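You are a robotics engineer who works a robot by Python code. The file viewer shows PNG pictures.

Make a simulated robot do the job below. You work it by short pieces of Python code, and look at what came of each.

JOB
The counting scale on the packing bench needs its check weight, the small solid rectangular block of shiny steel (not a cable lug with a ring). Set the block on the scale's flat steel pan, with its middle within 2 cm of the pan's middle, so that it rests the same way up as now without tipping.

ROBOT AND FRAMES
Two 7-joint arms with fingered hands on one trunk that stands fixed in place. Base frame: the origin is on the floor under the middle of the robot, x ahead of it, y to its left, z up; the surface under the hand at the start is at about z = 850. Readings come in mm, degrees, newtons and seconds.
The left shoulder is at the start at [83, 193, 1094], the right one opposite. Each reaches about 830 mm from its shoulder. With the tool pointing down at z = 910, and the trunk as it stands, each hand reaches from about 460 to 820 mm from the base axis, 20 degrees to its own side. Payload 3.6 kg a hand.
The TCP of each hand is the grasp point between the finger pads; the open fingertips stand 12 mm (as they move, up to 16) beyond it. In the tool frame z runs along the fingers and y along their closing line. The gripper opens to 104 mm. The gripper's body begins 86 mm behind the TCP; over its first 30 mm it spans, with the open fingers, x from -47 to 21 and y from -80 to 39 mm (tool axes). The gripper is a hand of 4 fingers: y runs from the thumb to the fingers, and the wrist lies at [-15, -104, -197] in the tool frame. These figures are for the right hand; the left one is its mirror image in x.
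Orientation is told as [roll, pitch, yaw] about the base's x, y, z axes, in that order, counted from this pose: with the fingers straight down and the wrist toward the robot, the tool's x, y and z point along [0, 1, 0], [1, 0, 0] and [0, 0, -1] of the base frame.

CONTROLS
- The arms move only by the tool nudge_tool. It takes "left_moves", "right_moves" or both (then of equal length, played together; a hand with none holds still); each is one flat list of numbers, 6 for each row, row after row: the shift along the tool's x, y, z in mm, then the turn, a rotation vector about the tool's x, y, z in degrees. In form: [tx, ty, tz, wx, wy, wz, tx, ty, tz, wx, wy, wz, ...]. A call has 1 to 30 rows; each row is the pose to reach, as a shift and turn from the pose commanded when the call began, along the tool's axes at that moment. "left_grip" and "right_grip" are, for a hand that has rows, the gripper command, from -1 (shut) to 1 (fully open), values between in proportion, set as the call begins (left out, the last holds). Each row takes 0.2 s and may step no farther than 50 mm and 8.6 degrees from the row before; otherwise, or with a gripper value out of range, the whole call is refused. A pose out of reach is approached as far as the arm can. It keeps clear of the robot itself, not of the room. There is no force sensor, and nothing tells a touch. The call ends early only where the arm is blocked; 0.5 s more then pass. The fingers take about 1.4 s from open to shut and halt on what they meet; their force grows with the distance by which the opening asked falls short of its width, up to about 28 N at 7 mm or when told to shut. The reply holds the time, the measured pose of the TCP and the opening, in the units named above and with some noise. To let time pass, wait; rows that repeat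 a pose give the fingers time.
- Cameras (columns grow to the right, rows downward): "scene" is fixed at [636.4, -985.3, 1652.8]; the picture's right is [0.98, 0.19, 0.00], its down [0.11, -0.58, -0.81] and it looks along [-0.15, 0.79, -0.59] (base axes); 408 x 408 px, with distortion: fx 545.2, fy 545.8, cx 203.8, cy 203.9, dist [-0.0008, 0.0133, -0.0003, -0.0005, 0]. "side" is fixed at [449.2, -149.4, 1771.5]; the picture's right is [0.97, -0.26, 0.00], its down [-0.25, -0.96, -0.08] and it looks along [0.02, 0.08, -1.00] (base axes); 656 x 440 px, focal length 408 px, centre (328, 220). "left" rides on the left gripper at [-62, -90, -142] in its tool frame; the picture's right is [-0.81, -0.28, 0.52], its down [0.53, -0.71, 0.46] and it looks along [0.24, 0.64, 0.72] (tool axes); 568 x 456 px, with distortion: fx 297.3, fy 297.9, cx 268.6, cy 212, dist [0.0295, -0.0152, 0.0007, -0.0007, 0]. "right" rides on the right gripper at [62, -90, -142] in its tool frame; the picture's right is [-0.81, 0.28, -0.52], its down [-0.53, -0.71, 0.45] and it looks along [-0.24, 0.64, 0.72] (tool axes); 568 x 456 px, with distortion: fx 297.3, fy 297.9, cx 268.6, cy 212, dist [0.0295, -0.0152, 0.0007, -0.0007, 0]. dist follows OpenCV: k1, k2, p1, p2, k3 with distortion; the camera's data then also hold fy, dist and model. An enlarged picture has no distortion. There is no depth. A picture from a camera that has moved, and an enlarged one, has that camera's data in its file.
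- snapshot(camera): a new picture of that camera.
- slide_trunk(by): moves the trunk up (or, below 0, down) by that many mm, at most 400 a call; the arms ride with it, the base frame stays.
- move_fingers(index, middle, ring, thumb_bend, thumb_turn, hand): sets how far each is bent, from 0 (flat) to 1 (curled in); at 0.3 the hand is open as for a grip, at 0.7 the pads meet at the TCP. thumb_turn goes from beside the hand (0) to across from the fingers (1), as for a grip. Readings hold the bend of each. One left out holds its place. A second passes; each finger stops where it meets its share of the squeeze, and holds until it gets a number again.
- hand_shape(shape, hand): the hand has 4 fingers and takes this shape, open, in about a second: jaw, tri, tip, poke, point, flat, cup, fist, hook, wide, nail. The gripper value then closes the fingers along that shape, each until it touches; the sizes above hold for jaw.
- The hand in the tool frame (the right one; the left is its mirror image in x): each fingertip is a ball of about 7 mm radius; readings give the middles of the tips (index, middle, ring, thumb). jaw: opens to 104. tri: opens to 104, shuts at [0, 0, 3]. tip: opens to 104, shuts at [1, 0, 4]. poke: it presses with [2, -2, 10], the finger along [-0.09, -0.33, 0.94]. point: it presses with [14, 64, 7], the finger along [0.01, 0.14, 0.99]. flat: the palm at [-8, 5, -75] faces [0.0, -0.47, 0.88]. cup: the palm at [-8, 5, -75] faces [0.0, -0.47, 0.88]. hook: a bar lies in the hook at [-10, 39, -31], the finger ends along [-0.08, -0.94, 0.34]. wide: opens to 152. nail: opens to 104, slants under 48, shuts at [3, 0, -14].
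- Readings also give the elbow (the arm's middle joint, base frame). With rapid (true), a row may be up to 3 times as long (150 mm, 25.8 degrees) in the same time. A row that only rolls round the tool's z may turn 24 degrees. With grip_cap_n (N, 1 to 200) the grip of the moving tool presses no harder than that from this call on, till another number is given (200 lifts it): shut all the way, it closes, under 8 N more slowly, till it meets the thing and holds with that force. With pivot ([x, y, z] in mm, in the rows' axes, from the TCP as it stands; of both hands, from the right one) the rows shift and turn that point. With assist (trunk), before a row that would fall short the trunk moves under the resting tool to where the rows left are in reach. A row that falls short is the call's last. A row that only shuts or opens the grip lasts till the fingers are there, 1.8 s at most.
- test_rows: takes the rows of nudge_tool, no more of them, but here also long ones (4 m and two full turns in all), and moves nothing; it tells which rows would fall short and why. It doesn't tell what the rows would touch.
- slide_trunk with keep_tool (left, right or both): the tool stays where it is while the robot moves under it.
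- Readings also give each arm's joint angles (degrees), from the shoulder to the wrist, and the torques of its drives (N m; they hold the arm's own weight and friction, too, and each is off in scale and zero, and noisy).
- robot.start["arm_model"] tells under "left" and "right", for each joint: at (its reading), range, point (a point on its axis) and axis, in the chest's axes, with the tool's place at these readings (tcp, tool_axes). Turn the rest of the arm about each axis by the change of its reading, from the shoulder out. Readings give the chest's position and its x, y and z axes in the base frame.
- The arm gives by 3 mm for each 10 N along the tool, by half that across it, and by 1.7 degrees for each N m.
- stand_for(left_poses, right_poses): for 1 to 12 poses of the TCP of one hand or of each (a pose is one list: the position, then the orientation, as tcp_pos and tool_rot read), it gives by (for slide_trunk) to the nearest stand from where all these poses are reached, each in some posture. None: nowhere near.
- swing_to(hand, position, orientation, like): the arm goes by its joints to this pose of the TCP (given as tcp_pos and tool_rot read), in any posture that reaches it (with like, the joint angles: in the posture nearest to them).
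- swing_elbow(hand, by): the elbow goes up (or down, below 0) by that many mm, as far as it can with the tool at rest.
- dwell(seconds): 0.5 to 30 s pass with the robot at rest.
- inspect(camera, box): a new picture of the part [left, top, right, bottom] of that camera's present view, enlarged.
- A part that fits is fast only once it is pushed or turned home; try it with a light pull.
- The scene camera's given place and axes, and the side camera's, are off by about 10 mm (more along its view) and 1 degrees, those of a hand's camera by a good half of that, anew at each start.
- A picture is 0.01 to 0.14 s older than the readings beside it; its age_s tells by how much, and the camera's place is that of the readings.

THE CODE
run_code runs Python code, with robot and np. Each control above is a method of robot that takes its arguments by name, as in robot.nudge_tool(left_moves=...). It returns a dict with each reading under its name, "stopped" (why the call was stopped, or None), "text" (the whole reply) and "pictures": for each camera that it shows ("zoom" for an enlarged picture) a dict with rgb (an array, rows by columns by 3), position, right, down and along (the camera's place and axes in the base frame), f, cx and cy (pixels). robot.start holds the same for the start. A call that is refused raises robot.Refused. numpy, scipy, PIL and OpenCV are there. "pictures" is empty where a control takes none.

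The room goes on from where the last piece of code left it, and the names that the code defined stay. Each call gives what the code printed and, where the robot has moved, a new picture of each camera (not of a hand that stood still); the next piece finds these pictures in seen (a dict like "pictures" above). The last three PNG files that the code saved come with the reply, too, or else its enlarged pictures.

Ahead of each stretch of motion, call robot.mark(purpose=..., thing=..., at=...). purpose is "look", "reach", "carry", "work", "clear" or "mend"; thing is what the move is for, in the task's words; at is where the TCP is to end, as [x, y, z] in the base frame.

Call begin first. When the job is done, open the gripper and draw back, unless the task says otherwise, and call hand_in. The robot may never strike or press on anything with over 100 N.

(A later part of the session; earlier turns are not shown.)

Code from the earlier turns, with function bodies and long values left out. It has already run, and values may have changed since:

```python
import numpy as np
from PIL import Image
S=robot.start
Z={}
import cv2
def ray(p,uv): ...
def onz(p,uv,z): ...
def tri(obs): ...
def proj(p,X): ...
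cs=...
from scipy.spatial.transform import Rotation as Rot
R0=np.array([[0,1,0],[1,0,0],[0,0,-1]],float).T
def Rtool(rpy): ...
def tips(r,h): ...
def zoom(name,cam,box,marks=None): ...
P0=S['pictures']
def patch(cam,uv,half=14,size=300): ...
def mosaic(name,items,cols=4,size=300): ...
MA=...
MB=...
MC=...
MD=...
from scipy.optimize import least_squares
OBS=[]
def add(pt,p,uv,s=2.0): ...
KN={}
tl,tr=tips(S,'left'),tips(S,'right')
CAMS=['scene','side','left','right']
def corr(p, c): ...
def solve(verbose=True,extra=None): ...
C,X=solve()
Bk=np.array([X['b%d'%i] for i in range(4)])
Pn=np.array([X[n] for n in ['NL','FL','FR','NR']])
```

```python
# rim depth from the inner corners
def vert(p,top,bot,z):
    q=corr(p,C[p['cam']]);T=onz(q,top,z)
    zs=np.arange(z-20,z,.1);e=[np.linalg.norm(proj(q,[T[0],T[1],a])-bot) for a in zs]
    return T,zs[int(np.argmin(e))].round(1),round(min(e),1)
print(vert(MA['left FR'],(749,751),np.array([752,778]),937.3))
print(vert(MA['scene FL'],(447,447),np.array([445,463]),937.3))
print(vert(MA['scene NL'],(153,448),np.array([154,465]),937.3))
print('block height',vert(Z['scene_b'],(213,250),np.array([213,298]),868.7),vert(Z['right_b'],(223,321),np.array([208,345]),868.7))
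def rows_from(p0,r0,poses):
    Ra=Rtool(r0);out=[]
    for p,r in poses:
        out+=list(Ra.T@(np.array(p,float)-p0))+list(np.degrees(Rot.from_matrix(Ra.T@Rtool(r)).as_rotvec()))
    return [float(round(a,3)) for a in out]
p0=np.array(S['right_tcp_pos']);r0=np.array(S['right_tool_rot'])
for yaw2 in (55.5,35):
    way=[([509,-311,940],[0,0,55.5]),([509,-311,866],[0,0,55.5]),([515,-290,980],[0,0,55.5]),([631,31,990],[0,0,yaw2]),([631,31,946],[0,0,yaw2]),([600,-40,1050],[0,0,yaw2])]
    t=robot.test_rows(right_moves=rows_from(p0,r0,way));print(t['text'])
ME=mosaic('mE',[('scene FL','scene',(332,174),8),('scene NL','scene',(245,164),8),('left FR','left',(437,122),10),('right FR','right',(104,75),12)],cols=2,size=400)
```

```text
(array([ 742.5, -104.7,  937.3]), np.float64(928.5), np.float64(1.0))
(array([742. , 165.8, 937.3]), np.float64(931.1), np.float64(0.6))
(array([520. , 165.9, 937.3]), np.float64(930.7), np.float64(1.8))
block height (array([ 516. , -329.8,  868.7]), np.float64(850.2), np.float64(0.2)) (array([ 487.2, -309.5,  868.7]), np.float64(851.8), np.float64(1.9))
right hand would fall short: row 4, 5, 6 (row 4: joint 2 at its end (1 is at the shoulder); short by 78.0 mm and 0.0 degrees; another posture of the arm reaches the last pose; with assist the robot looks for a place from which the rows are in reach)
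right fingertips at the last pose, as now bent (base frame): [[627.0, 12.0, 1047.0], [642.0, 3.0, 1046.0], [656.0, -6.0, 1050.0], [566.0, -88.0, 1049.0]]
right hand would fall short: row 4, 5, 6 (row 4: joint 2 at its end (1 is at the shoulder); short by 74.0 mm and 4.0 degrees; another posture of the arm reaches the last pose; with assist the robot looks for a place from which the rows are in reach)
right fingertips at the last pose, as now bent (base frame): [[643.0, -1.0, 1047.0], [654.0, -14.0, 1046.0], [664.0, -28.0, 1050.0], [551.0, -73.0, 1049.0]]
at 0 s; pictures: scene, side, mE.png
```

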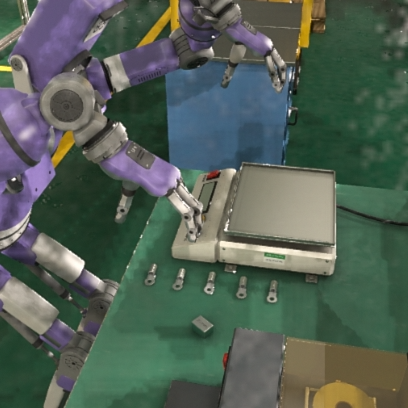

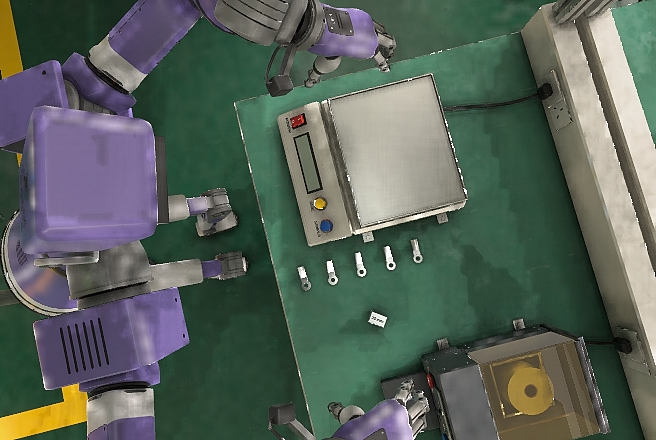

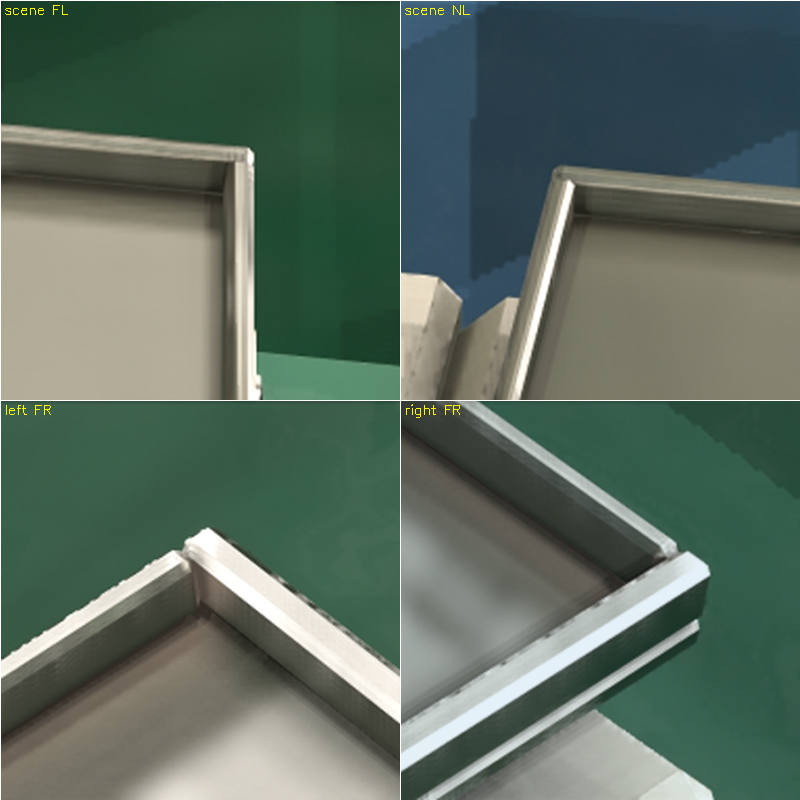

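```python
AM=S['arm_model']['right']
chP=np.array(S['chest position']);chA=np.array(S['chest axes']).T  # columns: chest axes in base
rng_=np.array(AM['range']);qat=np.array(AM['at'])
def fk(q,chP=chP,chA=chA):
    R=np.eye(3);t=np.zeros(3);pts=[]
    for i in range(7):
        a=np.array(AM['axis'][i]);a/=np.linalg.norm(a);p=np.array(AM['point'][i])
        pts.append(R@p+t)
        Ri=Rot.from_rotvec(a*np.radians(q[i]-qat[i])).as_matrix()
        t=R@(p-Ri@p)+t;R=R@Ri
    return chP+chA@(R@np.array(AM['tcp'])+t),chA@R@np.array(AM['tool_axes']).T,chP+np.array(pts)@chA.T
print(fk(qat))
def ik(p,r,q0,w=0.02):
    Rt=Rtool(r)
    def f(q):
        P,R,_=fk(q);return np.concatenate([P-p,5*np.degrees(Rot.from_matrix(Rt.T@R).as_rotvec()),w*(q-q0)])
    o=least_squares(f,np.clip(q0,rng_[:,0]+1,rng_[:,1]-1),bounds=(rng_[:,0],rng_[:,1]))
    return o.x,np.linalg.norm(o.fun[:6])
rs=np.random.RandomState(0)
for p,r in [([509,-311,950],[0,0,55.5]),([509,-311,866],[0,0,55.5]),([631,31,946],[0,0,55.5]),([631,31,946],[0,0,30])]:
    print(p,r);sol=[]
    for i in range(25):
        q,e=ik(np.array(p,float),r,rs.uniform(rng_[:,0],rng_[:,1]),0.005)
        if e<1: sol.append(q)
    for q in sorted(sol,key=lambda q:q[1]): print('  ',q,'elbow',fk(q)[2][3],'margin',np.minimum(q-rng_[:,0],rng_[:,1]-q).min().round(0))
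print(robot.stand_for(right_poses=[[509,-311,866,0,0,55.5],[631,31,946,0,0,55.5]])['text'])
```

```text
(array([ 451.4, -368.6, 1148.3]), array([[-0.,  1.,  0.],
       [ 1.,  0., -0.],
       [-0.,  0., -1.]]), array([[  82.8, -126. , 1093.7],
       [  82.9, -194. , 1093.7],
       [  79.8, -280.2, 1130.1],
       [  98. , -476.2, 1229.1],
       [ 181.4, -463.3, 1276.2],
       [ 346.5, -383.5, 1345.3],
       [ 379.6, -383.5, 1301.5]]))
[509, -311, 950] [0, 0, 55.5]
   [132.9 -17.7  92.3  98.1 108.2 115.   50.5] elbow [ 384.5 -126.7 1145.2] margin 0.0
   [ 132.9  -17.7   92.3   98.1  -71.8 -115.  -129.5] elbow [ 384.5 -126.7 1145.3] margin 0.0
   [146.9 -15.2 109.2  98.1  95.5 100.7  47.3] elbow [ 368.7 -138.8 1209.7] margin 8.0
   [ 158.9   -9.2  124.3   98.1  -96.   -86.5 -132.6] elbow [ 344.9 -167.8 1263.5] margin 11.0
   [170.    0.7 139.2  98.1  70.5  70.9  50.9] elbow [ 311.6 -216.6 1306.7] margin 0.0
   [  75.3   38.1    6.1   98.1   71.8 -115.   -33.5] elbow [ 268.3 -388.8  932.9] margin 0.0
   [ 77.3  57.6 -14.2  98.1  89.7 -94.2 -30. ] elbow [ 224.2 -453.6  989.7] margin 21.0
   [ 81.3  63.4 -23.4  98.1 -85.   87.6 149.7] elbow [ 212.9 -467.7 1013.9] margin 22.0
   [123.6  75.5 -81.1  98.2 -68.   68.3 145. ] elbow [ 189.1 -488.8 1099.5] margin 27.0
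   [-34.7 104.9  72.8  98.1 117.8 -63.  -37.7] elbow [ 185.6 -488.2 1126.5] margin 31.0
   [-66.  105.2 110.6  98.1 109.4 -70.9 -34. ] elbow [ 191.3 -487.9 1087.1] margin 0.0
   [-27.7 105.7  64.2  98.1 120.1 -61.1 -38.9] elbow [ 184.7 -487.3 1136.3] margin 38.0
   [ -3.2 113.4  30.5  98.1 134.4 -51.6 -47.5] elbow [ 184.3 -474.6 1189.7] margin 30.0
   [  7.2 136.4  -1.2  98.1  -1.9  41.  100. ] elbow [ 207.2 -409.5 1284.2] margin 11.0
   [  6.4 144.3  -8.1  98.1  14.5  41.9  87.2] elbow [ 221.  -379.5 1305.2] margin 3.0
   [  5.9 147.  -10.4  98.1  19.9  42.8  83. ] elbow [ 226.4 -368.3 1311. ] margin 0.0
   [   5.9  147.   -10.4   98.1 -160.1  -42.8  -97. ] elbow [ 226.4 -368.3 1311. ] margin 0.0
[509, -311, 866] [0, 0, 55.5]
   [118.6 -17.9  90.2  98.7 121.6 115.   49.6] elbow [ 387.8 -125.9 1070.1] margin 0.0
   [118.6 -17.9  90.2  98.7 121.6 115.   49.6] elbow [ 387.8 -125.9 1070.1] margin 0.0
   [ 118.6  -17.9   90.2   98.7  -58.4 -115.  -130.4] elbow [ 387.8 -125.9 1070.2] margin 0.0
   [162.9   7.7 147.   98.7  73.7  60.6  42.5] elbow [ 334.  -251.5 1272.1] margin 0.0
   [162.9   7.7 147.   98.7  73.7  60.6  42.5] elbow [ 334.  -251.5 1272.1] margin 0.0
   [  64.6   27.4   15.4   98.7   58.4 -115.   -45.8] elbow [ 250.3 -344.5  875.7] margin 0.0
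   [ 61.7  47.6  -2.   98.7  78.  -94.7 -37.5] elbow [ 210.  -423.5  922.3] margin 20.0
   [ 62.2  52.1  -6.7  98.7  81.9 -89.9 -36.6] elbow [ 203.1 -438.2  938.4] margin 25.0
   [101.   75.3 -69.1  98.8 -73.2  60.1 141. ] elbow [ 184.9 -488.8 1063.9] margin 31.0
   [108.2  75.8 -77.8  98.8 -71.3  58.2 140.3] elbow [ 185.3 -489.5 1073.1] margin 32.0
   [110.2  75.9 -80.3  98.8 -70.7  57.7 140.1] elbow [ 185.4 -489.6 1075.7] margin 32.0
   [ -7.3 121.9  13.9  98.8 -26.5  34.5 112.5] elbow [ 215.1 -455.1 1205.7] margin 25.0
   [ -6.9 122.9  12.6  98.7 155.8 -34.  -69.2] elbow [ 216.9 -452.5 1209.6] margin 8.0
   [  -5.   138.9   -3.9   98.7 -164.   -32.8 -100.7] elbow [ 249.8 -400.6 1259.9] margin 0.0
   [ -5.4 141.7  -6.3  98.8  22.7  33.8  74.1] elbow [ 256.3 -389.9 1266.1] margin 5.0
   [ -6.3 147.  -10.8  98.8  34.5  36.5  65.3] elbow [ 269.  -368.4 1275.7] margin 0.0
   [ -6.3 147.  -10.8  98.8  34.5  36.5  65.3] elbow [ 269.  -368.4 1275.7] margin 0.0
   [ -6.3 147.  -10.8  98.8  34.5  36.5  65.3] elbow [ 269.  -368.4 1275.7] margin 0.0
[631, 31, 946] [0, 0, 55.5]
   [  93.3  -22.9    7.8   71.8    6.8 -105.1  -40.3] elbow [348.3 -76.2 976. ] margin 0.0
   [  94.1   -8.4  -13.4   71.8   30.8 -100.   -25.1] elbow [ 365.9 -141.7  969.9] margin 15.0
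   [ 99.4   4.  -33.2  71.8  51.  -90.4 -14. ] elbow [ 379.  -199.9  991.3] margin 25.0
   [ 105.6   11.2  -47.9   71.8 -116.    81.8  171.4] elbow [ 384.8 -233.3 1019.8] margin 1.0
   [ 105.7   11.3  -48.2   71.8 -115.8   81.7  171.5] elbow [ 384.9 -233.9 1020.4] margin 0.0
   [109.   13.9 -54.9  71.8  69.7 -77.6  -6.7] elbow [ 386.5 -245.6 1035.7] margin 37.0
   [ 139.7   18.1 -109.3   71.9  -65.5   45.5  171.9] elbow [ 377.9 -264.5 1172.5] margin 0.0
[631, 31, 946] [0, 0, 30]
   [  87.7  -23.    -1.8   81.    -3.4 -101.7  -15.5] elbow [333.9 -71.2 952. ] margin 0.0
   [  87.7  -23.    -1.8   81.    -3.4 -101.7  -15.5] elbow [333.9 -71.2 952. ] margin 0.0
   [ 92.5  -4.  -25.5  81.   23.8 -98.    5.6] elbow [ 363.6 -159.7  958.8] margin 17.0
   [ 93.4  -2.1 -28.1  81.   26.6 -97.    7.7] elbow [ 366.3 -168.8  962.5] margin 18.0
   [ 158.     7.3 -137.1   81.   -64.3   28.7 -148. ] elbow [ 350.6 -213.9 1255.3] margin 10.0
   [104.1  11.  -50.2  81.   47.2 -86.1  22.2] elbow [ 382.7 -231.4 1010.7] margin 29.0
   [104.7  11.5 -51.4  81.   48.1 -85.4  22.8] elbow [ 383.2 -233.9 1013.8] margin 30.0
   [105.   11.8 -52.   81.   48.5 -85.1  23.1] elbow [ 383.5 -235.1 1015.3] margin 30.0
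   [106.5  12.9 -54.5  81.   50.5 -83.6  24.3] elbow [ 384.5 -240.1 1022.2] margin 31.0
   [ 148.2   15.  -119.8   81.   -84.    41.4 -141.8] elbow [ 367.6 -249.9 1212.1] margin 22.0
   [119.1  18.6 -74.8  81.   64.8 -71.4  32.2] elbow [ 387.4 -266.8 1080.7] margin 42.0
   [ 126.3   19.8  -85.8   81.  -108.1   64.5 -144.8] elbow [ 385.7 -272.  1113.4] margin 27.0
by: 0.0
at 0 s; pictures: scene, side
```

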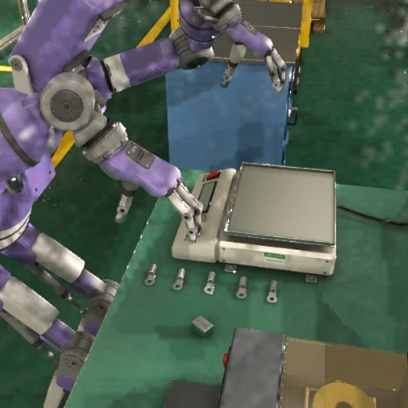

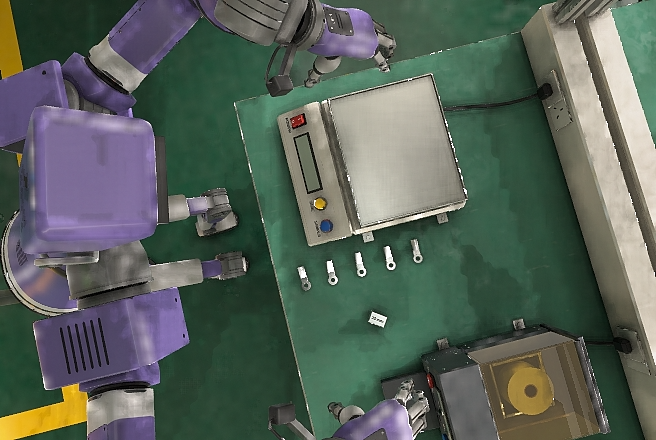

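```python
qpre,e=ik(np.array([509,-311,945.]),[0,0,55.5],np.array([78,62,-20,98,93,-88,-30.]),0.02);print(qpre,e)
for s in np.linspace(0,1,9):
    P,R,pts=fk(qat+(qpre-qat)*s);print(round(s,2),P,Rot.from_matrix(R@R0.T).as_euler('xyz',degrees=True),'elbow',pts[3])
cS={c:corr(P0[c],C[c]) for c in CAMS}
print('dispenser corner',tri([(cS['scene'],(235,329)),(cS['side'],(422,358))]))
print('tray corner',onz(cS['side'],(381,384),865),onz(cS['scene'],(172,380),865))
q=qpre
for p,yaw in [([509,-311,866],55.5),([515,-295,960],55.5),([560,-170,990],50),([631,31,985],45),([631,31,946],45)]:
    q,e=ik(np.array(p,float),[0,0,yaw],q);print(p,q,round(e,1),fk(q)[2][3])
```

```text
[ 78.9  61.8 -20.2  98.3  93.2 -89.  -30.4] 0.00024396571983432928
0.0 [ 451.4 -368.6 1148.3] [-0.  -0.2  0. ] elbow [  98.  -476.2 1229.1]
0.12 [ 445.9 -397.  1124.1] [1.  0.5 2.8] elbow [  93.  -490.1 1195.8]
0.25 [ 443.8 -414.7 1095.2] [2.1 1.1 6.8] elbow [  94.1 -499.8 1161.3]
0.38 [ 446.1 -421.4 1063.9] [ 3.1  1.5 12.1] elbow [ 101.4 -505.  1127.2]
0.5 [ 452.8 -417.3 1032.7] [ 3.9  1.6 18.7] elbow [ 114.8 -505.7 1094.7]
0.62 [ 463.6 -403.1 1003.7] [ 4.2  1.3 26.4] elbow [ 133.6 -501.9 1065.2]
0.75 [ 477.4 -379.7  978.7] [ 3.7  0.8 35.2] elbow [ 157.2 -493.6 1039.7]
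0.88 [ 493.  -348.6  958.9] [ 2.4  0.3 45. ] elbow [ 184.5 -480.9 1019.3]
1.0 [ 509. -311.  945.] [-0.  -0.  55.5] elbow [ 214.4 -464.1 1004.6]
dispenser corner (array([ 573.3, -386.1,  953. ]), [6.0, 6.0])
tray corner [ 480.8 -444.1  865. ] [ 481. -440.  865.]
[509, -311, 866] [ 66.6  62.2 -20.1  98.7  90.6 -78.8 -35.9] 0.0 [ 191.3 -465.3  980.4]
[515, -295, 960] [ 83.2  59.2 -22.   98.4  91.9 -91.  -27.3] 0.0 [ 230.3 -456.4 1006.5]
[560, -170, 990] [ 97.2  41.  -32.9  98.4  77.5 -93.3  -7. ] 0.0 [ 314.9 -386.8 1009.1]
[631, 31, 985] [109.1  10.6 -47.5  74.7  58.9 -85.8   4.7] 0.0 [ 389.2 -230.1 1038.3]
[631, 31, 946] [104.7  11.7 -48.8  76.6  57.  -82.5   4.6] 0.0 [ 383.2 -235.7 1014.6]
at 0 s; pictures: none, as the robot has not moved
```

```python
qpre,e=ik(np.array([509,-311,955.]),[0,0,55.5],np.array([80,62,-21,98,93,-89,-30.]),0.02)
robot.mark(purpose='reach',thing='check weight (steel block)',at=[509,-311,867])
r=robot.hand_shape(shape='tri',hand='right');print(r['text'])
r1=robot.swing_to(hand='right',position=[509,-311,955],orientation=[0,0,55.5],like=[float(round(a,1)) for a in qpre]);print(r1['text'])
```

```text
clock: 0.9
left_tcp_pos: [536.2, 114.2, 1166.0]
left_tool_rot: [0.0, -0.1, 0.0]
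left_gripper_width: 103.9
left_shape: jaw
left_bend: [0.3, 0.3, 0.3, 0.3, 0.97]
left_fingertips: [[-6.2, 58.1, 2.6], [11.4, 59.2, 4.6], [28.1, 59.8, -0.5], [-0.6, -59.1, 1.5]]
left_joint angles: [134.1, 29.6, -51.7, 96.0, 68.2, -115.2, 53.8]
left_joint torques: [13.89, -0.76, 4.84, 0.26, -0.45, 0.38, 0.04]
left_elbow: [355.3, 326.3, 1168.2]
right_tcp_pos: [451.9, -368.2, 1147.8]
right_tool_rot: [0.0, -0.2, 0.0]
right_gripper_width: 102.1
right_shape: tri
right_bend: [0.31, 0.3, 0.92, 0.3, 0.97]
right_fingertips: [[8.7, 57.9, 3.0], [-9.4, 58.5, 5.5], [-25.4, -6.7, -50.4], [0.0, -59.0, 1.5]]
right_joint angles: [37.8, 113.0, 25.7, 105.3, 106.7, -76.8, 24.7]
right_joint torques: [6.32, 10.27, 5.86, -3.69, -0.26, 0.91, -0.19]
right_elbow: [95.1, -476.1, 1230.2]
trunk travel left (down, up): [-325.0, 211.0]
chest position: [66.0, -1.4, 1104.6]
chest axes: [[0.8388, 0.0, -0.5444], [0.0, 1.0, 0.0], [0.5444, 0.0, 0.8388]]
clock: 3.1
left_tcp_pos: [536.0, 114.4, 1166.1]
left_tool_rot: [0.0, -0.1, 0.0]
left_gripper_width: 103.9
left_shape: jaw
left_bend: [0.3, 0.3, 0.3, 0.3, 0.97]
left_fingertips: [[-6.2, 58.1, 2.6], [11.4, 59.2, 4.6], [28.1, 59.8, -0.5], [-0.6, -59.1, 1.5]]
left_joint angles: [133.7, 29.4, -51.1, 96.0, 67.7, -115.5, 53.6]
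left_joint torques: [14.21, -1.3, 4.88, 0.05, -0.43, 0.38, 0.05]
left_elbow: [355.8, 323.8, 1167.4]
right_tcp_pos: [508.6, -310.9, 954.8]
right_tool_rot: [-0.2, 0.1, 55.8]
right_gripper_width: 102.1
right_shape: tri
right_bend: [0.31, 0.3, 0.95, 0.3, 0.97]
right_fingertips: [[8.7, 57.9, 3.0], [-9.4, 58.5, 5.5], [-24.6, -6.3, -55.3], [0.0, -60.0, 1.7]]
right_joint angles: [80.1, 60.7, -19.0, 97.8, 92.7, -91.4, -30.2]
right_joint torques: [10.99, 7.34, 6.05, 1.8, 0.41, 0.84, -0.2]
right_elbow: [219.7, -462.5, 1005.5]
trunk travel left (down, up): [-325.0, 211.0]
chest position: [65.9, -1.4, 1104.9]
chest axes: [[0.8391, 0.0001, -0.544], [-0.0001, 1.0, 0.0], [0.544, 0.0, 0.8391]]
at 3 s; pictures: scene, right, side
```

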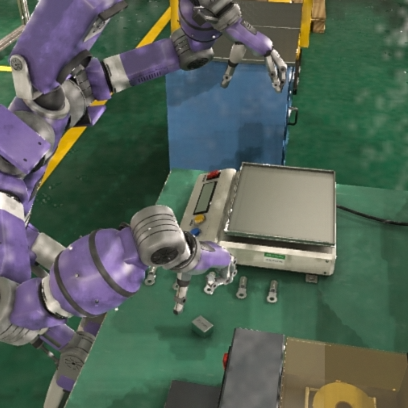

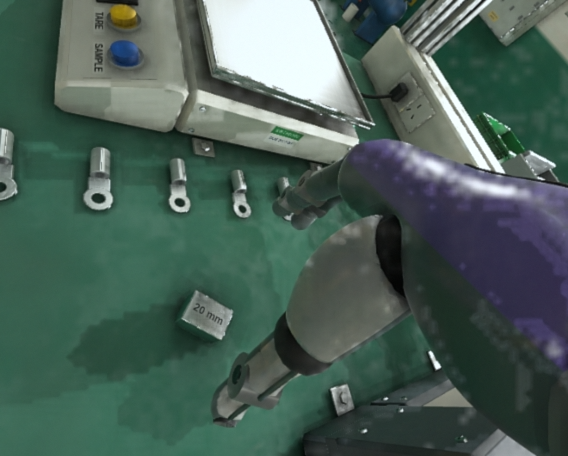

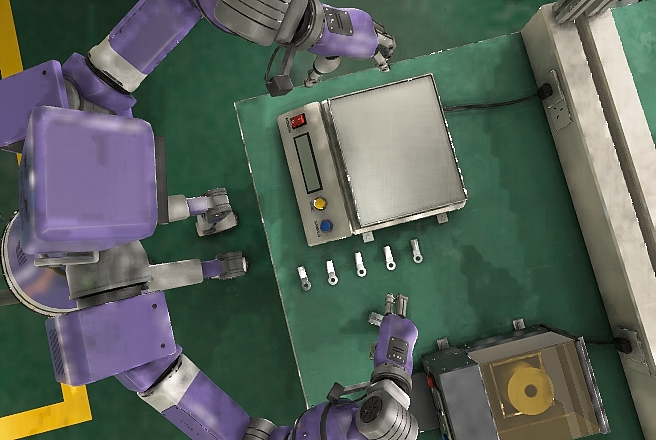

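```python
pr=corr(seen['right'],C['right'])
for n in ['b0','b1','b2','b3','lug2','lug3','lug4','foot1','disp1','FR','NR']: print(n,proj(pr,X[n]))
MF=mosaic('mF',[('blk','right',(205,316),36),('lug2','right',(98,198),20),('lug3','right',(180,203),18),
 ('foot1','right',(204,148),18),('disp1','right',(342,398),22),('FR','right',(366,122),18)],cols=3,size=400)
MG=mosaic('mG',[('NR','right',(214,72),20),('lug4','right',(243,209),18),('idx','right',(296,210),30),('scene th','scene',(180,303),14),('scene fing','scene',(226,276),18),('side fing','side',(396,303),14)],cols=3,size=400)
```

```text
b0 [196.7 289.5]
b1 [233.8 310.6]
b2 [222.4 339.5]
b3 [182.  317.3]
lug2 [ 98.9 197.4]
lug3 [180.5 201.4]
lug4 [243.2 208.1]
foot1 [205.8 145. ]
disp1 [346.6 397.7]
FR [375.6 123.4]
NR [216.5  63.9]
at 3 s; pictures: mF.png, mG.png
```

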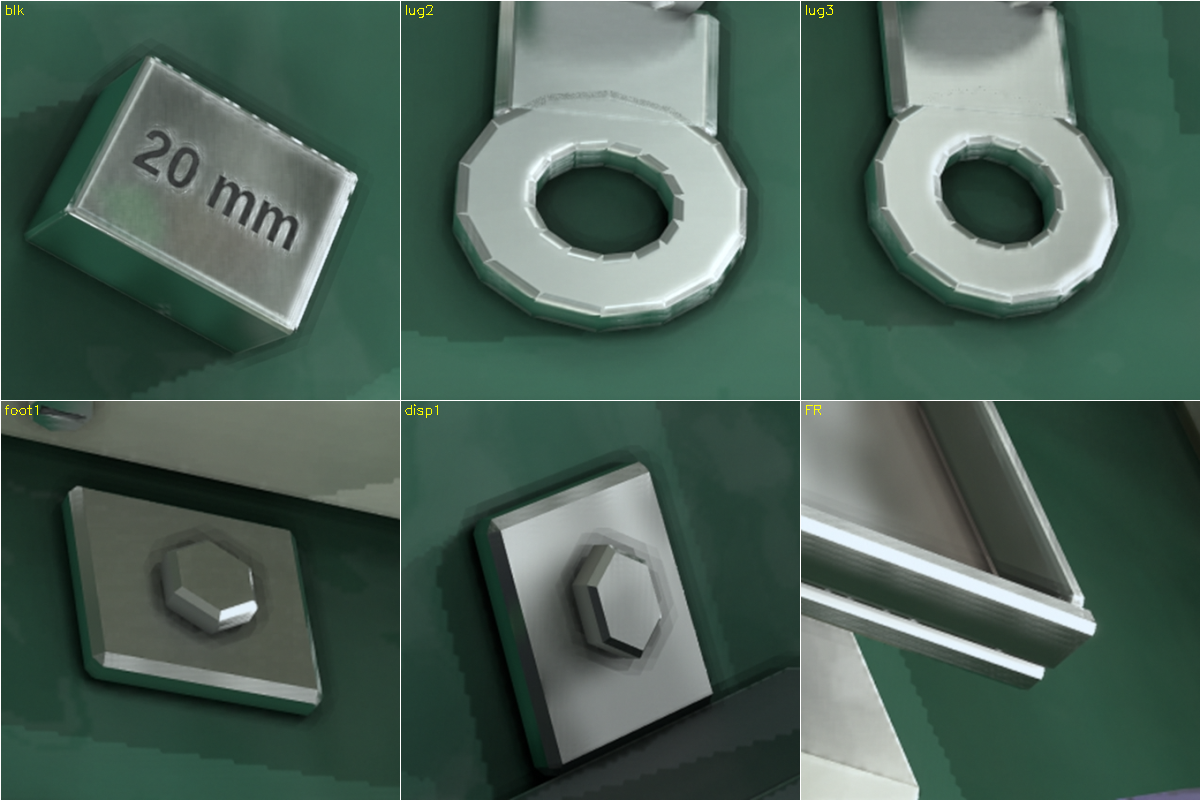

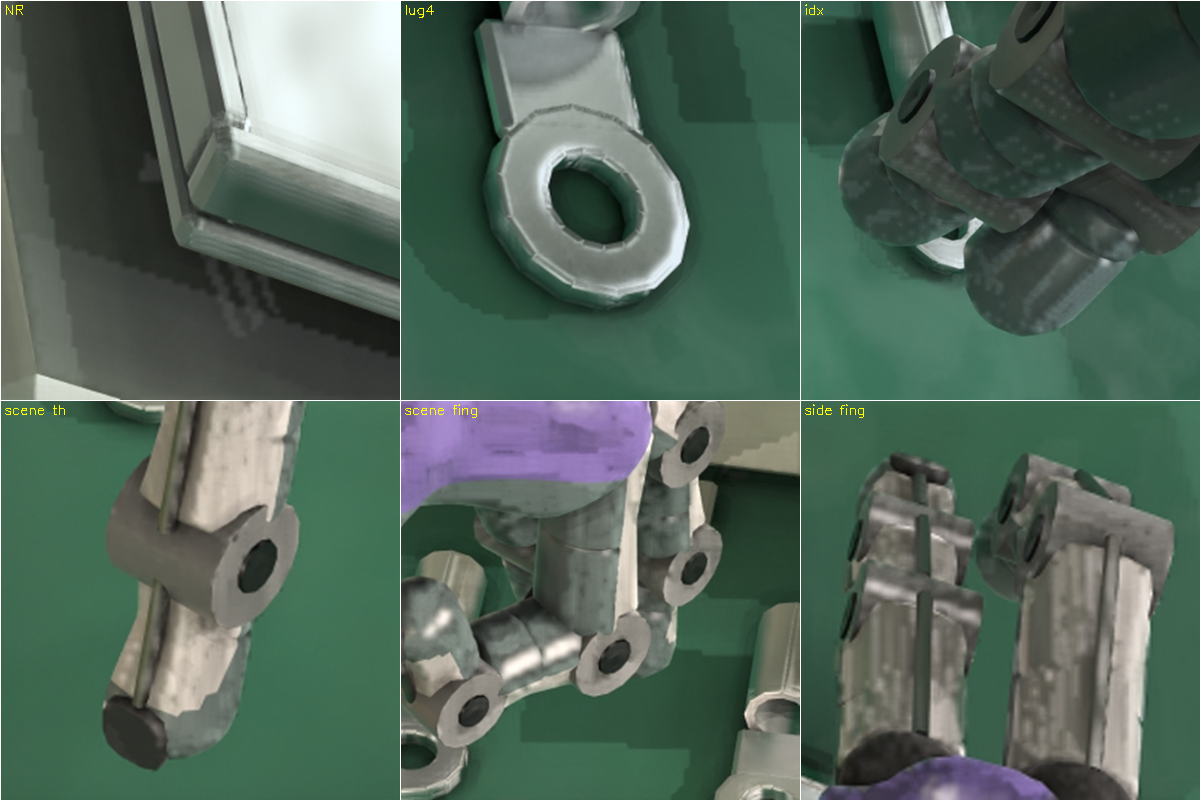

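```python
for i,uv in enumerate([(149,56),(358,176),(296,332),(68,210)]): add('b%d'%i,MF['blk'],uv,3)
add('lug2',MF['lug2'],(604,198),5);add('lug3',MF['lug3'],(996,192),5);add('foot1',MF['foot1'],(214,572),5);add('disp1',MF['disp1'],(630,603),6);add('FR',MF['FR'],(1096,620),7)
add('NR',MG['NR'],(214,130),7);add('lug4',MG['lug4'],(594,197),5)
t1=tips(r1,'right');KN.update({'Ri2':t1[0],'Rm2':t1[1],'Rt2':t1[3]})
add('Ri2',MG['idx'],(900,183),9);add('Rm2',MG['idx'],(1027,272),7);add('Rt2',MG['scene th'],(185,705),10);add('Ri2',MG['side fing'],(910,500),10)
C,X=solve()
Bk=np.array([X['b%d'%i] for i in range(4)]);Pn=np.array([X[n] for n in ['NL','FL','FR','NR']])
print('block',Bk.mean(0),[np.linalg.norm(Bk[i]-Bk[(i+1)%4]).round(1) for i in range(4)],np.degrees(np.arctan2(*(Bk[1]-Bk[0]+Bk[2]-Bk[3])[[1,0]])))
print('pan',Pn.mean(0),[np.linalg.norm(Pn[i]-Pn[(i+1)%4]).round(1) for i in range(4)])
zt=Bk[:,2].mean()
print(vert(MF['blk'],(68,210),np.array([25,238]),zt),vert(MF['blk'],(296,332),np.array([237,356]),zt))
```

```text
cost 25.68490969016376 255
scene [8.25, 2.15, -14.47, 0.2, -0.23, 0.18]
side [-5.53, -0.65, 0.04, 0.02, -0.47, -0.59]
left [-0.13, 2.68, 14.3, 0.28, 0.74, 0.2]
right [0.6, -5.35, 5.44, 0.75, 0.21, -0.96]
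FL [746.2 170.4 936.6] [1.5 1.6 1.2]
FR [ 745.7 -108.9  936.7] [1.  1.1 1.2]
Li [ 594.5  107.9 1163.2] [0.8 0.8 0.9]
Licap [ 588.4   99.8 1179.1] [1.1 1.  1.2]
Lm [ 595.8  125.5 1161.8] [1.  0.8 0.9]
Lt [ 476.5  113.6 1164.1] [1.  0.9 0.9]
Lthcap [ 482.5  104.5 1184.6] [1.  1.1 1.4]
NL [517.4 170.  936.7] [1.3 1.4 1.2]
NR [ 515.6 -108.1  936.6] [0.8 1.  1.2]
Ri [ 510.  -361.9 1145.2] [0.9 0.9 0.9]
Ri2 [ 534.8 -258.2  951.4] [1.  0.8 0.9]
Ricap [ 504.4 -353.7 1161.2] [1.2 0.8 1.6]
Rm [ 511.1 -379.2 1143.7] [0.9 0.8 1. ]
Rm2 [ 549.8 -267.8  949.7] [1.  0.7 1. ]
Rr [ 510.8 -396.  1148.2] [0.9 0.8 0.8]
Rt [ 391.1 -367.7 1145.8] [1.1 0.8 0.9]
Rt2 [ 475.6 -360.7  952.9] [1.1 1.  1. ]
Rthcap [ 397.8 -359.2 1164.9] [0.9 1.7 3.6]
b0 [ 499.8 -291.1  868.8] [0.6 0.6 1.2]
b1 [ 528.7 -310.9  868.8] [0.6 0.6 1.2]
b2 [ 515.4 -330.3  868.9] [0.6 0.6 1.2]
b3 [ 486.4 -310.1  868.9] [0.6 0.6 1.2]
disp1 [ 634.3 -398.6  856.4] [0.8 0.8 1.3]
foot1 [ 534.3 -131.9  856.4] [0.6 0.8 1.2]
foot2 [ 707.4 -132.1  856.4] [0.9 1.  1.2]
lcdFL [456.6 116.8 900.1] [1.1 1.4 1.8]
lcdFR [456.7  -4.8 904. ] [0.8 1.1 1.5]
lcdNL [429.6 116.6 889.5] [1.1 1.6 1.9]
lug2 [ 434.2 -205.5  852.2] [0.5 0.7 1.2]
lug3 [ 500.6 -203.3  852.2] [0.6 0.7 1.2]
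lug4 [ 568.1 -205.4  852.2] [0.6 0.7 1.2]
lug5 [ 630.5 -205.3  852.2] [0.8 0.8 1.2]
block [ 507.6 -310.6  868.8] [np.float64(35.1), np.float64(23.5), np.float64(35.4), np.float64(23.3)] -34.56161701703526
pan [631.2  30.9 936.6] [np.float64(228.8), np.float64(279.2), np.float64(230.1), np.float64(278.1)]
(array([ 486.3, -310.1,  868.8]), np.float64(850.0), np.float64(0.7)) (array([ 515.7, -330.2,  868.8]), np.float64(848.8), np.float64(3.3))
at 3 s; pictures: none, as the robot has not moved
```

```python
cmdP=np.array([509,-311,955.]);cmdR=np.array([0,0,55.5])
def ease(n): 
    s=np.arange(1,n+1)/n; return (1-np.cos(np.pi*s))/2
def go(poses,**kw):
    global cmdP,cmdR
    r=robot.nudge_tool(right_moves=rows_from(cmdP,cmdR,poses),**kw)
    cmdP,cmdR=np.array(poses[-1][0],float),np.array(poses[-1][1],float)
    print('stopped',r['stopped'],'t',r['clock'])
    for k in ['tcp_pos','tool_rot','gripper_width','bend','fingertips','joint angles','joint torques','elbow']: print(' ',k,r['right_'+k])
    return r
# the commanded pose is taken from the readings after the swing
cmdP=np.array(r1['right_tcp_pos'],float);cmdR=np.array(r1['right_tool_rot'],float)
G=np.array([507.6,-310.6,867.5]);GR=np.array([0,0,55.4])
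robot.mark(purpose='reach',thing='check weight (steel block)',at=G.tolist())
a,b=cmdP.copy(),cmdR.copy()
r2=go([(a+(G-a)*s,b+(GR-b)*s) for s in ease(7)],right_grip=-0.08)
print(tips(r2,'right'))
```

```text
stopped None t 4.9
  tcp_pos [507.8, -310.4, 866.9]
  tool_rot [-0.1, 0.1, 55.1]
  gripper_width 48.0
  bend [0.51, 0.51, 0.95, 0.52, 1.0]
  fingertips [[9.2, 31.9, 4.2], [-8.9, 32.4, 4.1], [-24.6, -6.3, -55.3], [-0.2, -31.2, 3.3]]
  joint angles [65.9, 62.1, -19.2, 99.2, 90.2, -78.9, -35.4]
  joint torques [10.19, 8.36, 6.35, 1.33, 0.21, 0.62, -0.22]
  elbow [191.1, -464.4, 978.2]
[[ 518.5 -279.   862.6]
 [ 533.6 -288.9  862.8]
 [ 524.3 -329.5  922.3]
 [ 490.1 -336.1  863.7]]
at 5 s; pictures: scene, right, side
```

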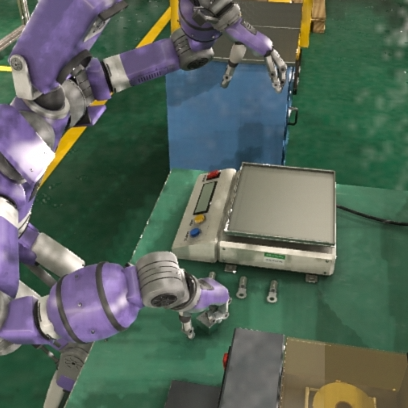

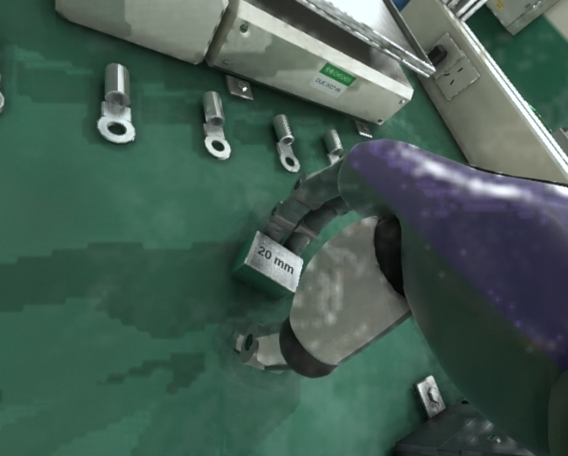

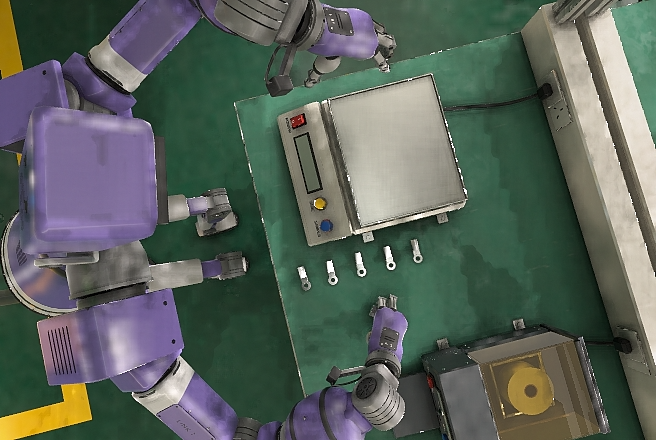

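```python
MH=mosaic('mH',[('blk','right',(268,266),50),('scene','scene',(203,320),28)],cols=2,size=560)
q=corr(MH['blk'],C['right'])
for i in range(4): print(i,proj(q,X['b%d'%i]))
print([proj(q,t) for t in tips(r2,'right')])
```

```text
0 [187.1 203.4]
1 [453.7 371.3]
2 [403.1 575.7]
3 [105.7 400. ]
[array([279.1, 119.4]), array([404.7, 197.9]), array([883.2, 412.1]), array([168.2, 696.8])]
at 5 s; pictures: mH.png
```

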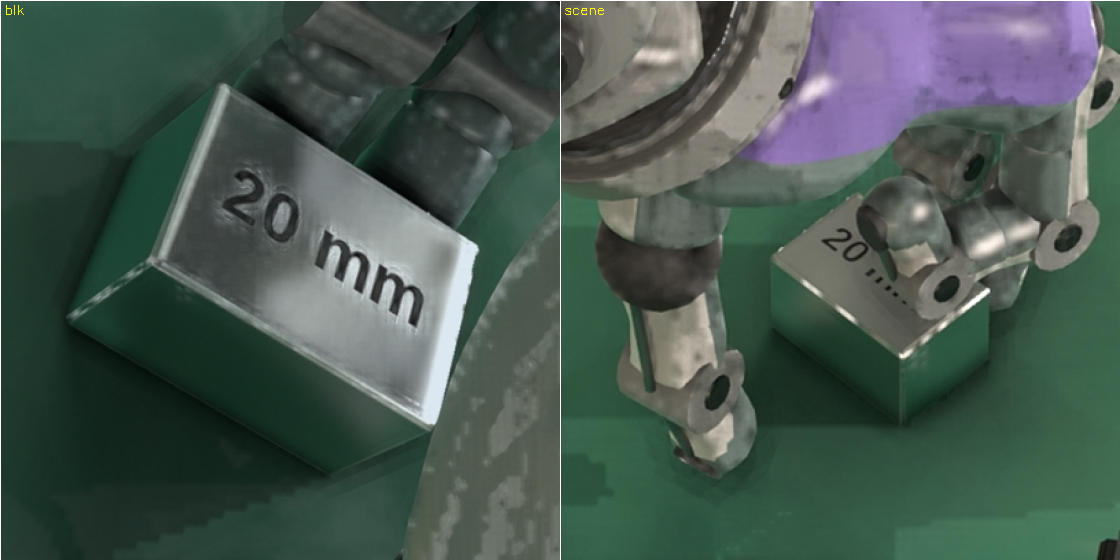

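```python
qr=corr(MH['blk'],C['right']);qs=corr(MH['scene'],C['scene'])
uvr=[(222,84),(478,243),(432,428),(152,260)]
uvs=[(862,192),(991,290),(903,358),(771,258)]
for i in range(4): print(i,'right',onz(qr,uvr[i],868.8),'scene',onz(qs,uvs[i],868.8),'tri',tri([(qr,uvr[i]),(qs,uvs[i])]),'was',X['b%d'%i])
pr=corr(seen['right'],C['right'])
for n in ['lug2','lug3','lug4','foot1','disp1','FR']: print(n,proj(pr,X[n]))
print({k:v for k,v in MH['blk'].items() if k!='rgb'});print({k:v for k,v in seen['right'].items() if k!='rgb'})
print({k:v for k,v in MH['scene'].items() if k!='rgb'})
Image.fromarray(cv2.resize(np.hstack([P0['scene']['rgb'][290:360,165:235],seen['scene']['rgb'][290:360,165:235]]),None,fx=8,fy=8,interpolation=cv2.INTER_CUBIC)).save('cmp.png')
```

```text
0 right [ 507.4 -277.5  868.8] scene [ 507.1 -278.7  868.8] tri (array([ 507.2, -277.9,  868.6]), [0.5, 0.5]) was [ 499.8 -291.1  868.8]
1 right [ 537.3 -296.8  868.8] scene [ 535.9 -298.6  868.8] tri (array([ 536.2, -297.7,  869.1]), [0.9, 0.9]) was [ 528.7 -310.9  868.8]
2 right [ 523.8 -316.5  868.8] scene [ 522.5 -318.2  868.8] tri (array([ 522.8, -317.3,  869. ]), [0.9, 0.9]) was [ 515.4 -330.3  868.9]
3 right [ 494.3 -296.8  868.8] scene [ 493.1 -298.5  868.8] tri (array([ 493.5, -297.7,  869. ]), [0.9, 0.9]) was [ 486.4 -310.1  868.9]
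lug2 [116.  130.6]
lug3 [217.3 147.6]
lug4 [289.5 163.4]
foot1 [241.6  86.4]
disp1 [434.1 397.4]
FR [434.8  72. ]
{'position': array([ 405.2, -348.2, 1008.2]), 'right': array([ 0.8, -0.2,  0.5]), 'down': array([ 0. , -0.9, -0.5]), 'along': array([ 0.6,  0.4, -0.7]), 'f': 1674.9315673289186, 'cx': 283.95033112582786, 'cy': -22.257174392935987, 'age_s': 0.033, 'cam': 'right'}
{'position': array([ 405.2, -348.2, 1008.2]), 'right': array([ 0.8, -0.2,  0.5]), 'down': array([ 0. , -0.9, -0.5]), 'along': array([ 0.6,  0.4, -0.7]), 'f': 297.3, 'cx': 268.6, 'cy': 212.0, 'fy': 297.9, 'dist': array([ 0., -0.,  0., -0.,  0.]), 'model': 'radial', 'age_s': 0.033}
{'position': array([ 636.4, -985.3, 1652.8]), 'right': array([1. , 0.2, 0. ]), 'down': array([ 0.1, -0.6, -0.8]), 'along': array([-0.2,  0.8, -0.6]), 'f': 5449.43137254902, 'cx': 847.7352941176471, 'cy': -879.4803921568628, 'age_s': 0.053, 'cam': 'scene'}
at 5 s; pictures: cmp.png
```

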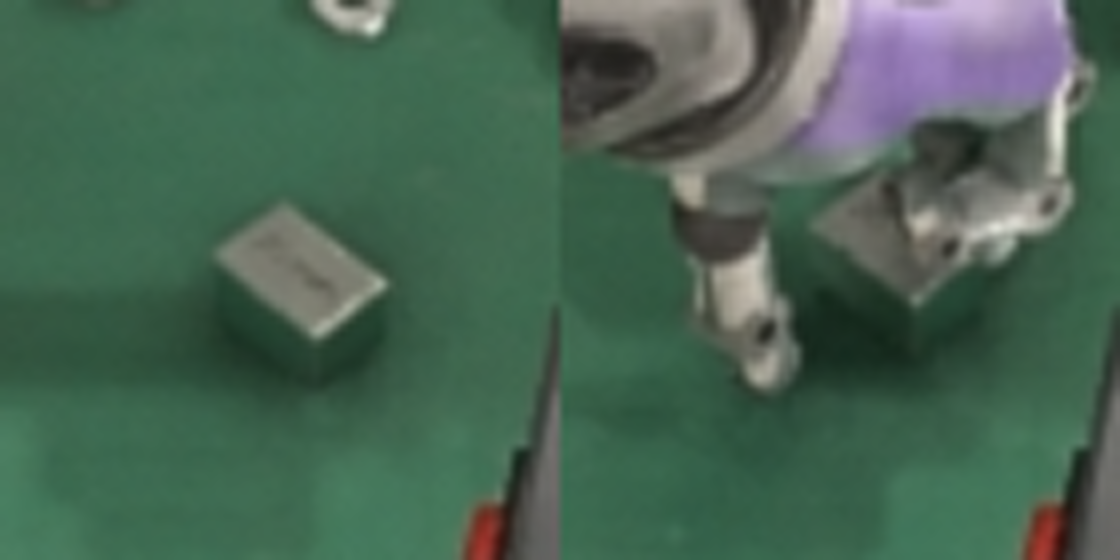

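```python
G2=np.array([514.9,-297.7,864.5])
robot.mark(purpose='reach',thing='check weight (steel block)',at=G2.tolist())
a=cmdP.copy()
r3=go([(a+(G2-a)*np.array([.5,.5,.2]),GR),(G2,GR)])
print(tips(r3,'right'))
MI=mosaic('mI',[('blk','right',(262,290),56),('scene','scene',(206,318),28)],cols=2,size=560)
q=corr(MI['blk'],C['right'])
B2=np.array([[507.2,-277.9,868.8],[536.2,-297.7,868.8],[522.8,-317.3,868.8],[493.5,-297.7,868.8]])
for i in range(4): print(i,proj(q,B2[i]),proj(corr(MI['scene'],C['scene']),B2[i]))
```

```text
stopped None t 5.6
  tcp_pos [516.1, -296.8, 865.3]
  tool_rot [0.1, -0.1, 55.1]
  gripper_width 47.1
  bend [0.52, 0.52, 0.95, 0.52, 1.0]
  fingertips [[8.7, 31.1, 4.1], [-8.9, 31.1, 5.0], [-24.6, -6.3, -55.3], [-0.3, -32.3, 2.9]]
  joint angles [67.9, 59.7, -21.0, 98.8, 88.3, -79.3, -34.0]
  joint torques [11.09, 7.52, 6.73, 1.91, 0.36, 0.77, -0.21]
  elbow [199.7, -458.3, 973.0]
[[ 526.8 -266.3  861.3]
 [ 541.2 -276.4  860.3]
 [ 532.7 -316.2  920.5]
 [ 497.9 -323.5  862.3]]
0 [238.   81.9] [833.5 209.4]
1 [480.6 233. ] [963.6 306.9]
2 [435.9 421. ] [875.7 375. ]
3 [164.1 267.4] [743.9 275.4]
at 6 s; pictures: scene, right, side, mI.png
```

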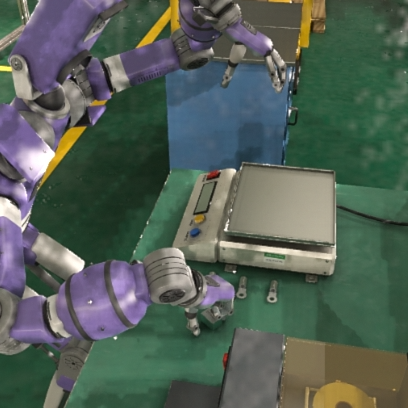

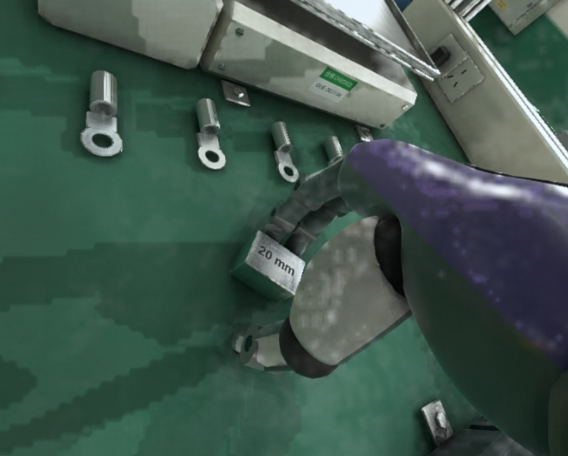

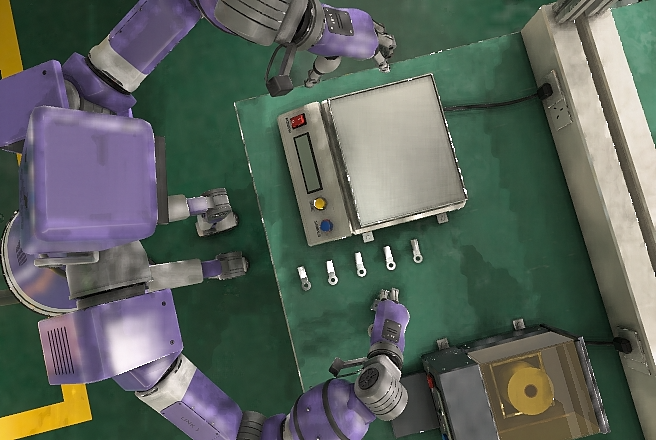

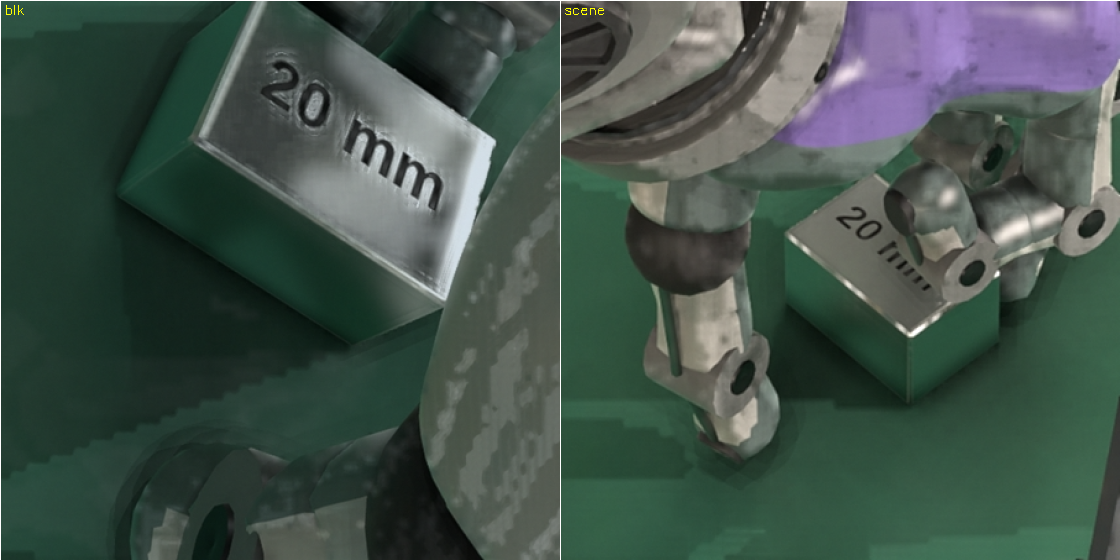

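```python
qs=corr(MI['scene'],C['scene']);qr=corr(MI['blk'],C['right'])
for uvR,uvS in [((497,143),(1000,268)),((446,301),(910,337)),((193,140),(785,236))]:
    print(tri([(qr,uvR),(qs,uvS)]))
robot.mark(purpose='reach',thing='check weight (steel block)',at=G2.tolist())
r4=go([(G2,GR)],right_grip=-1,grip_cap_n=15)
print(tips(r4,'right'))
MJ=mosaic('mJ',[('blk','right',(258,285),56),('scene','scene',(206,318),28)],cols=2,size=560)
```

```text
(array([ 541.6, -287.4,  869.8]), [0.2, 0.2])
(array([ 527.8, -305.6,  868.5]), [0.9, 0.9])
(array([ 499.5, -284.9,  868.3]), [0.8, 0.8])
stopped None t 8.5
  tcp_pos [516.1, -296.6, 865.0]
  tool_rot [0.2, -0.2, 55.1]
  gripper_width 25.0
  bend [0.56, 0.56, 0.99, 0.67, 1.0]
  fingertips [[7.6, 26.1, 2.4], [-7.5, 25.7, 3.3], [-25.2, -6.3, -61.2], [-0.4, -7.7, 1.6]]
  joint angles [67.8, 59.6, -20.9, 98.7, 88.4, -79.3, -34.1]
  joint torques [11.44, 7.9, 6.58, 2.18, 0.42, 0.83, -0.14]
  elbow [199.5, -455.8, 971.5]
[[ 524.8 -270.8  862.7]
 [ 537.  -279.8  861.8]
 [ 533.2 -316.5  926.1]
 [ 512.  -303.1  863.4]]
at 9 s; pictures: scene, right, side, mJ.png
```

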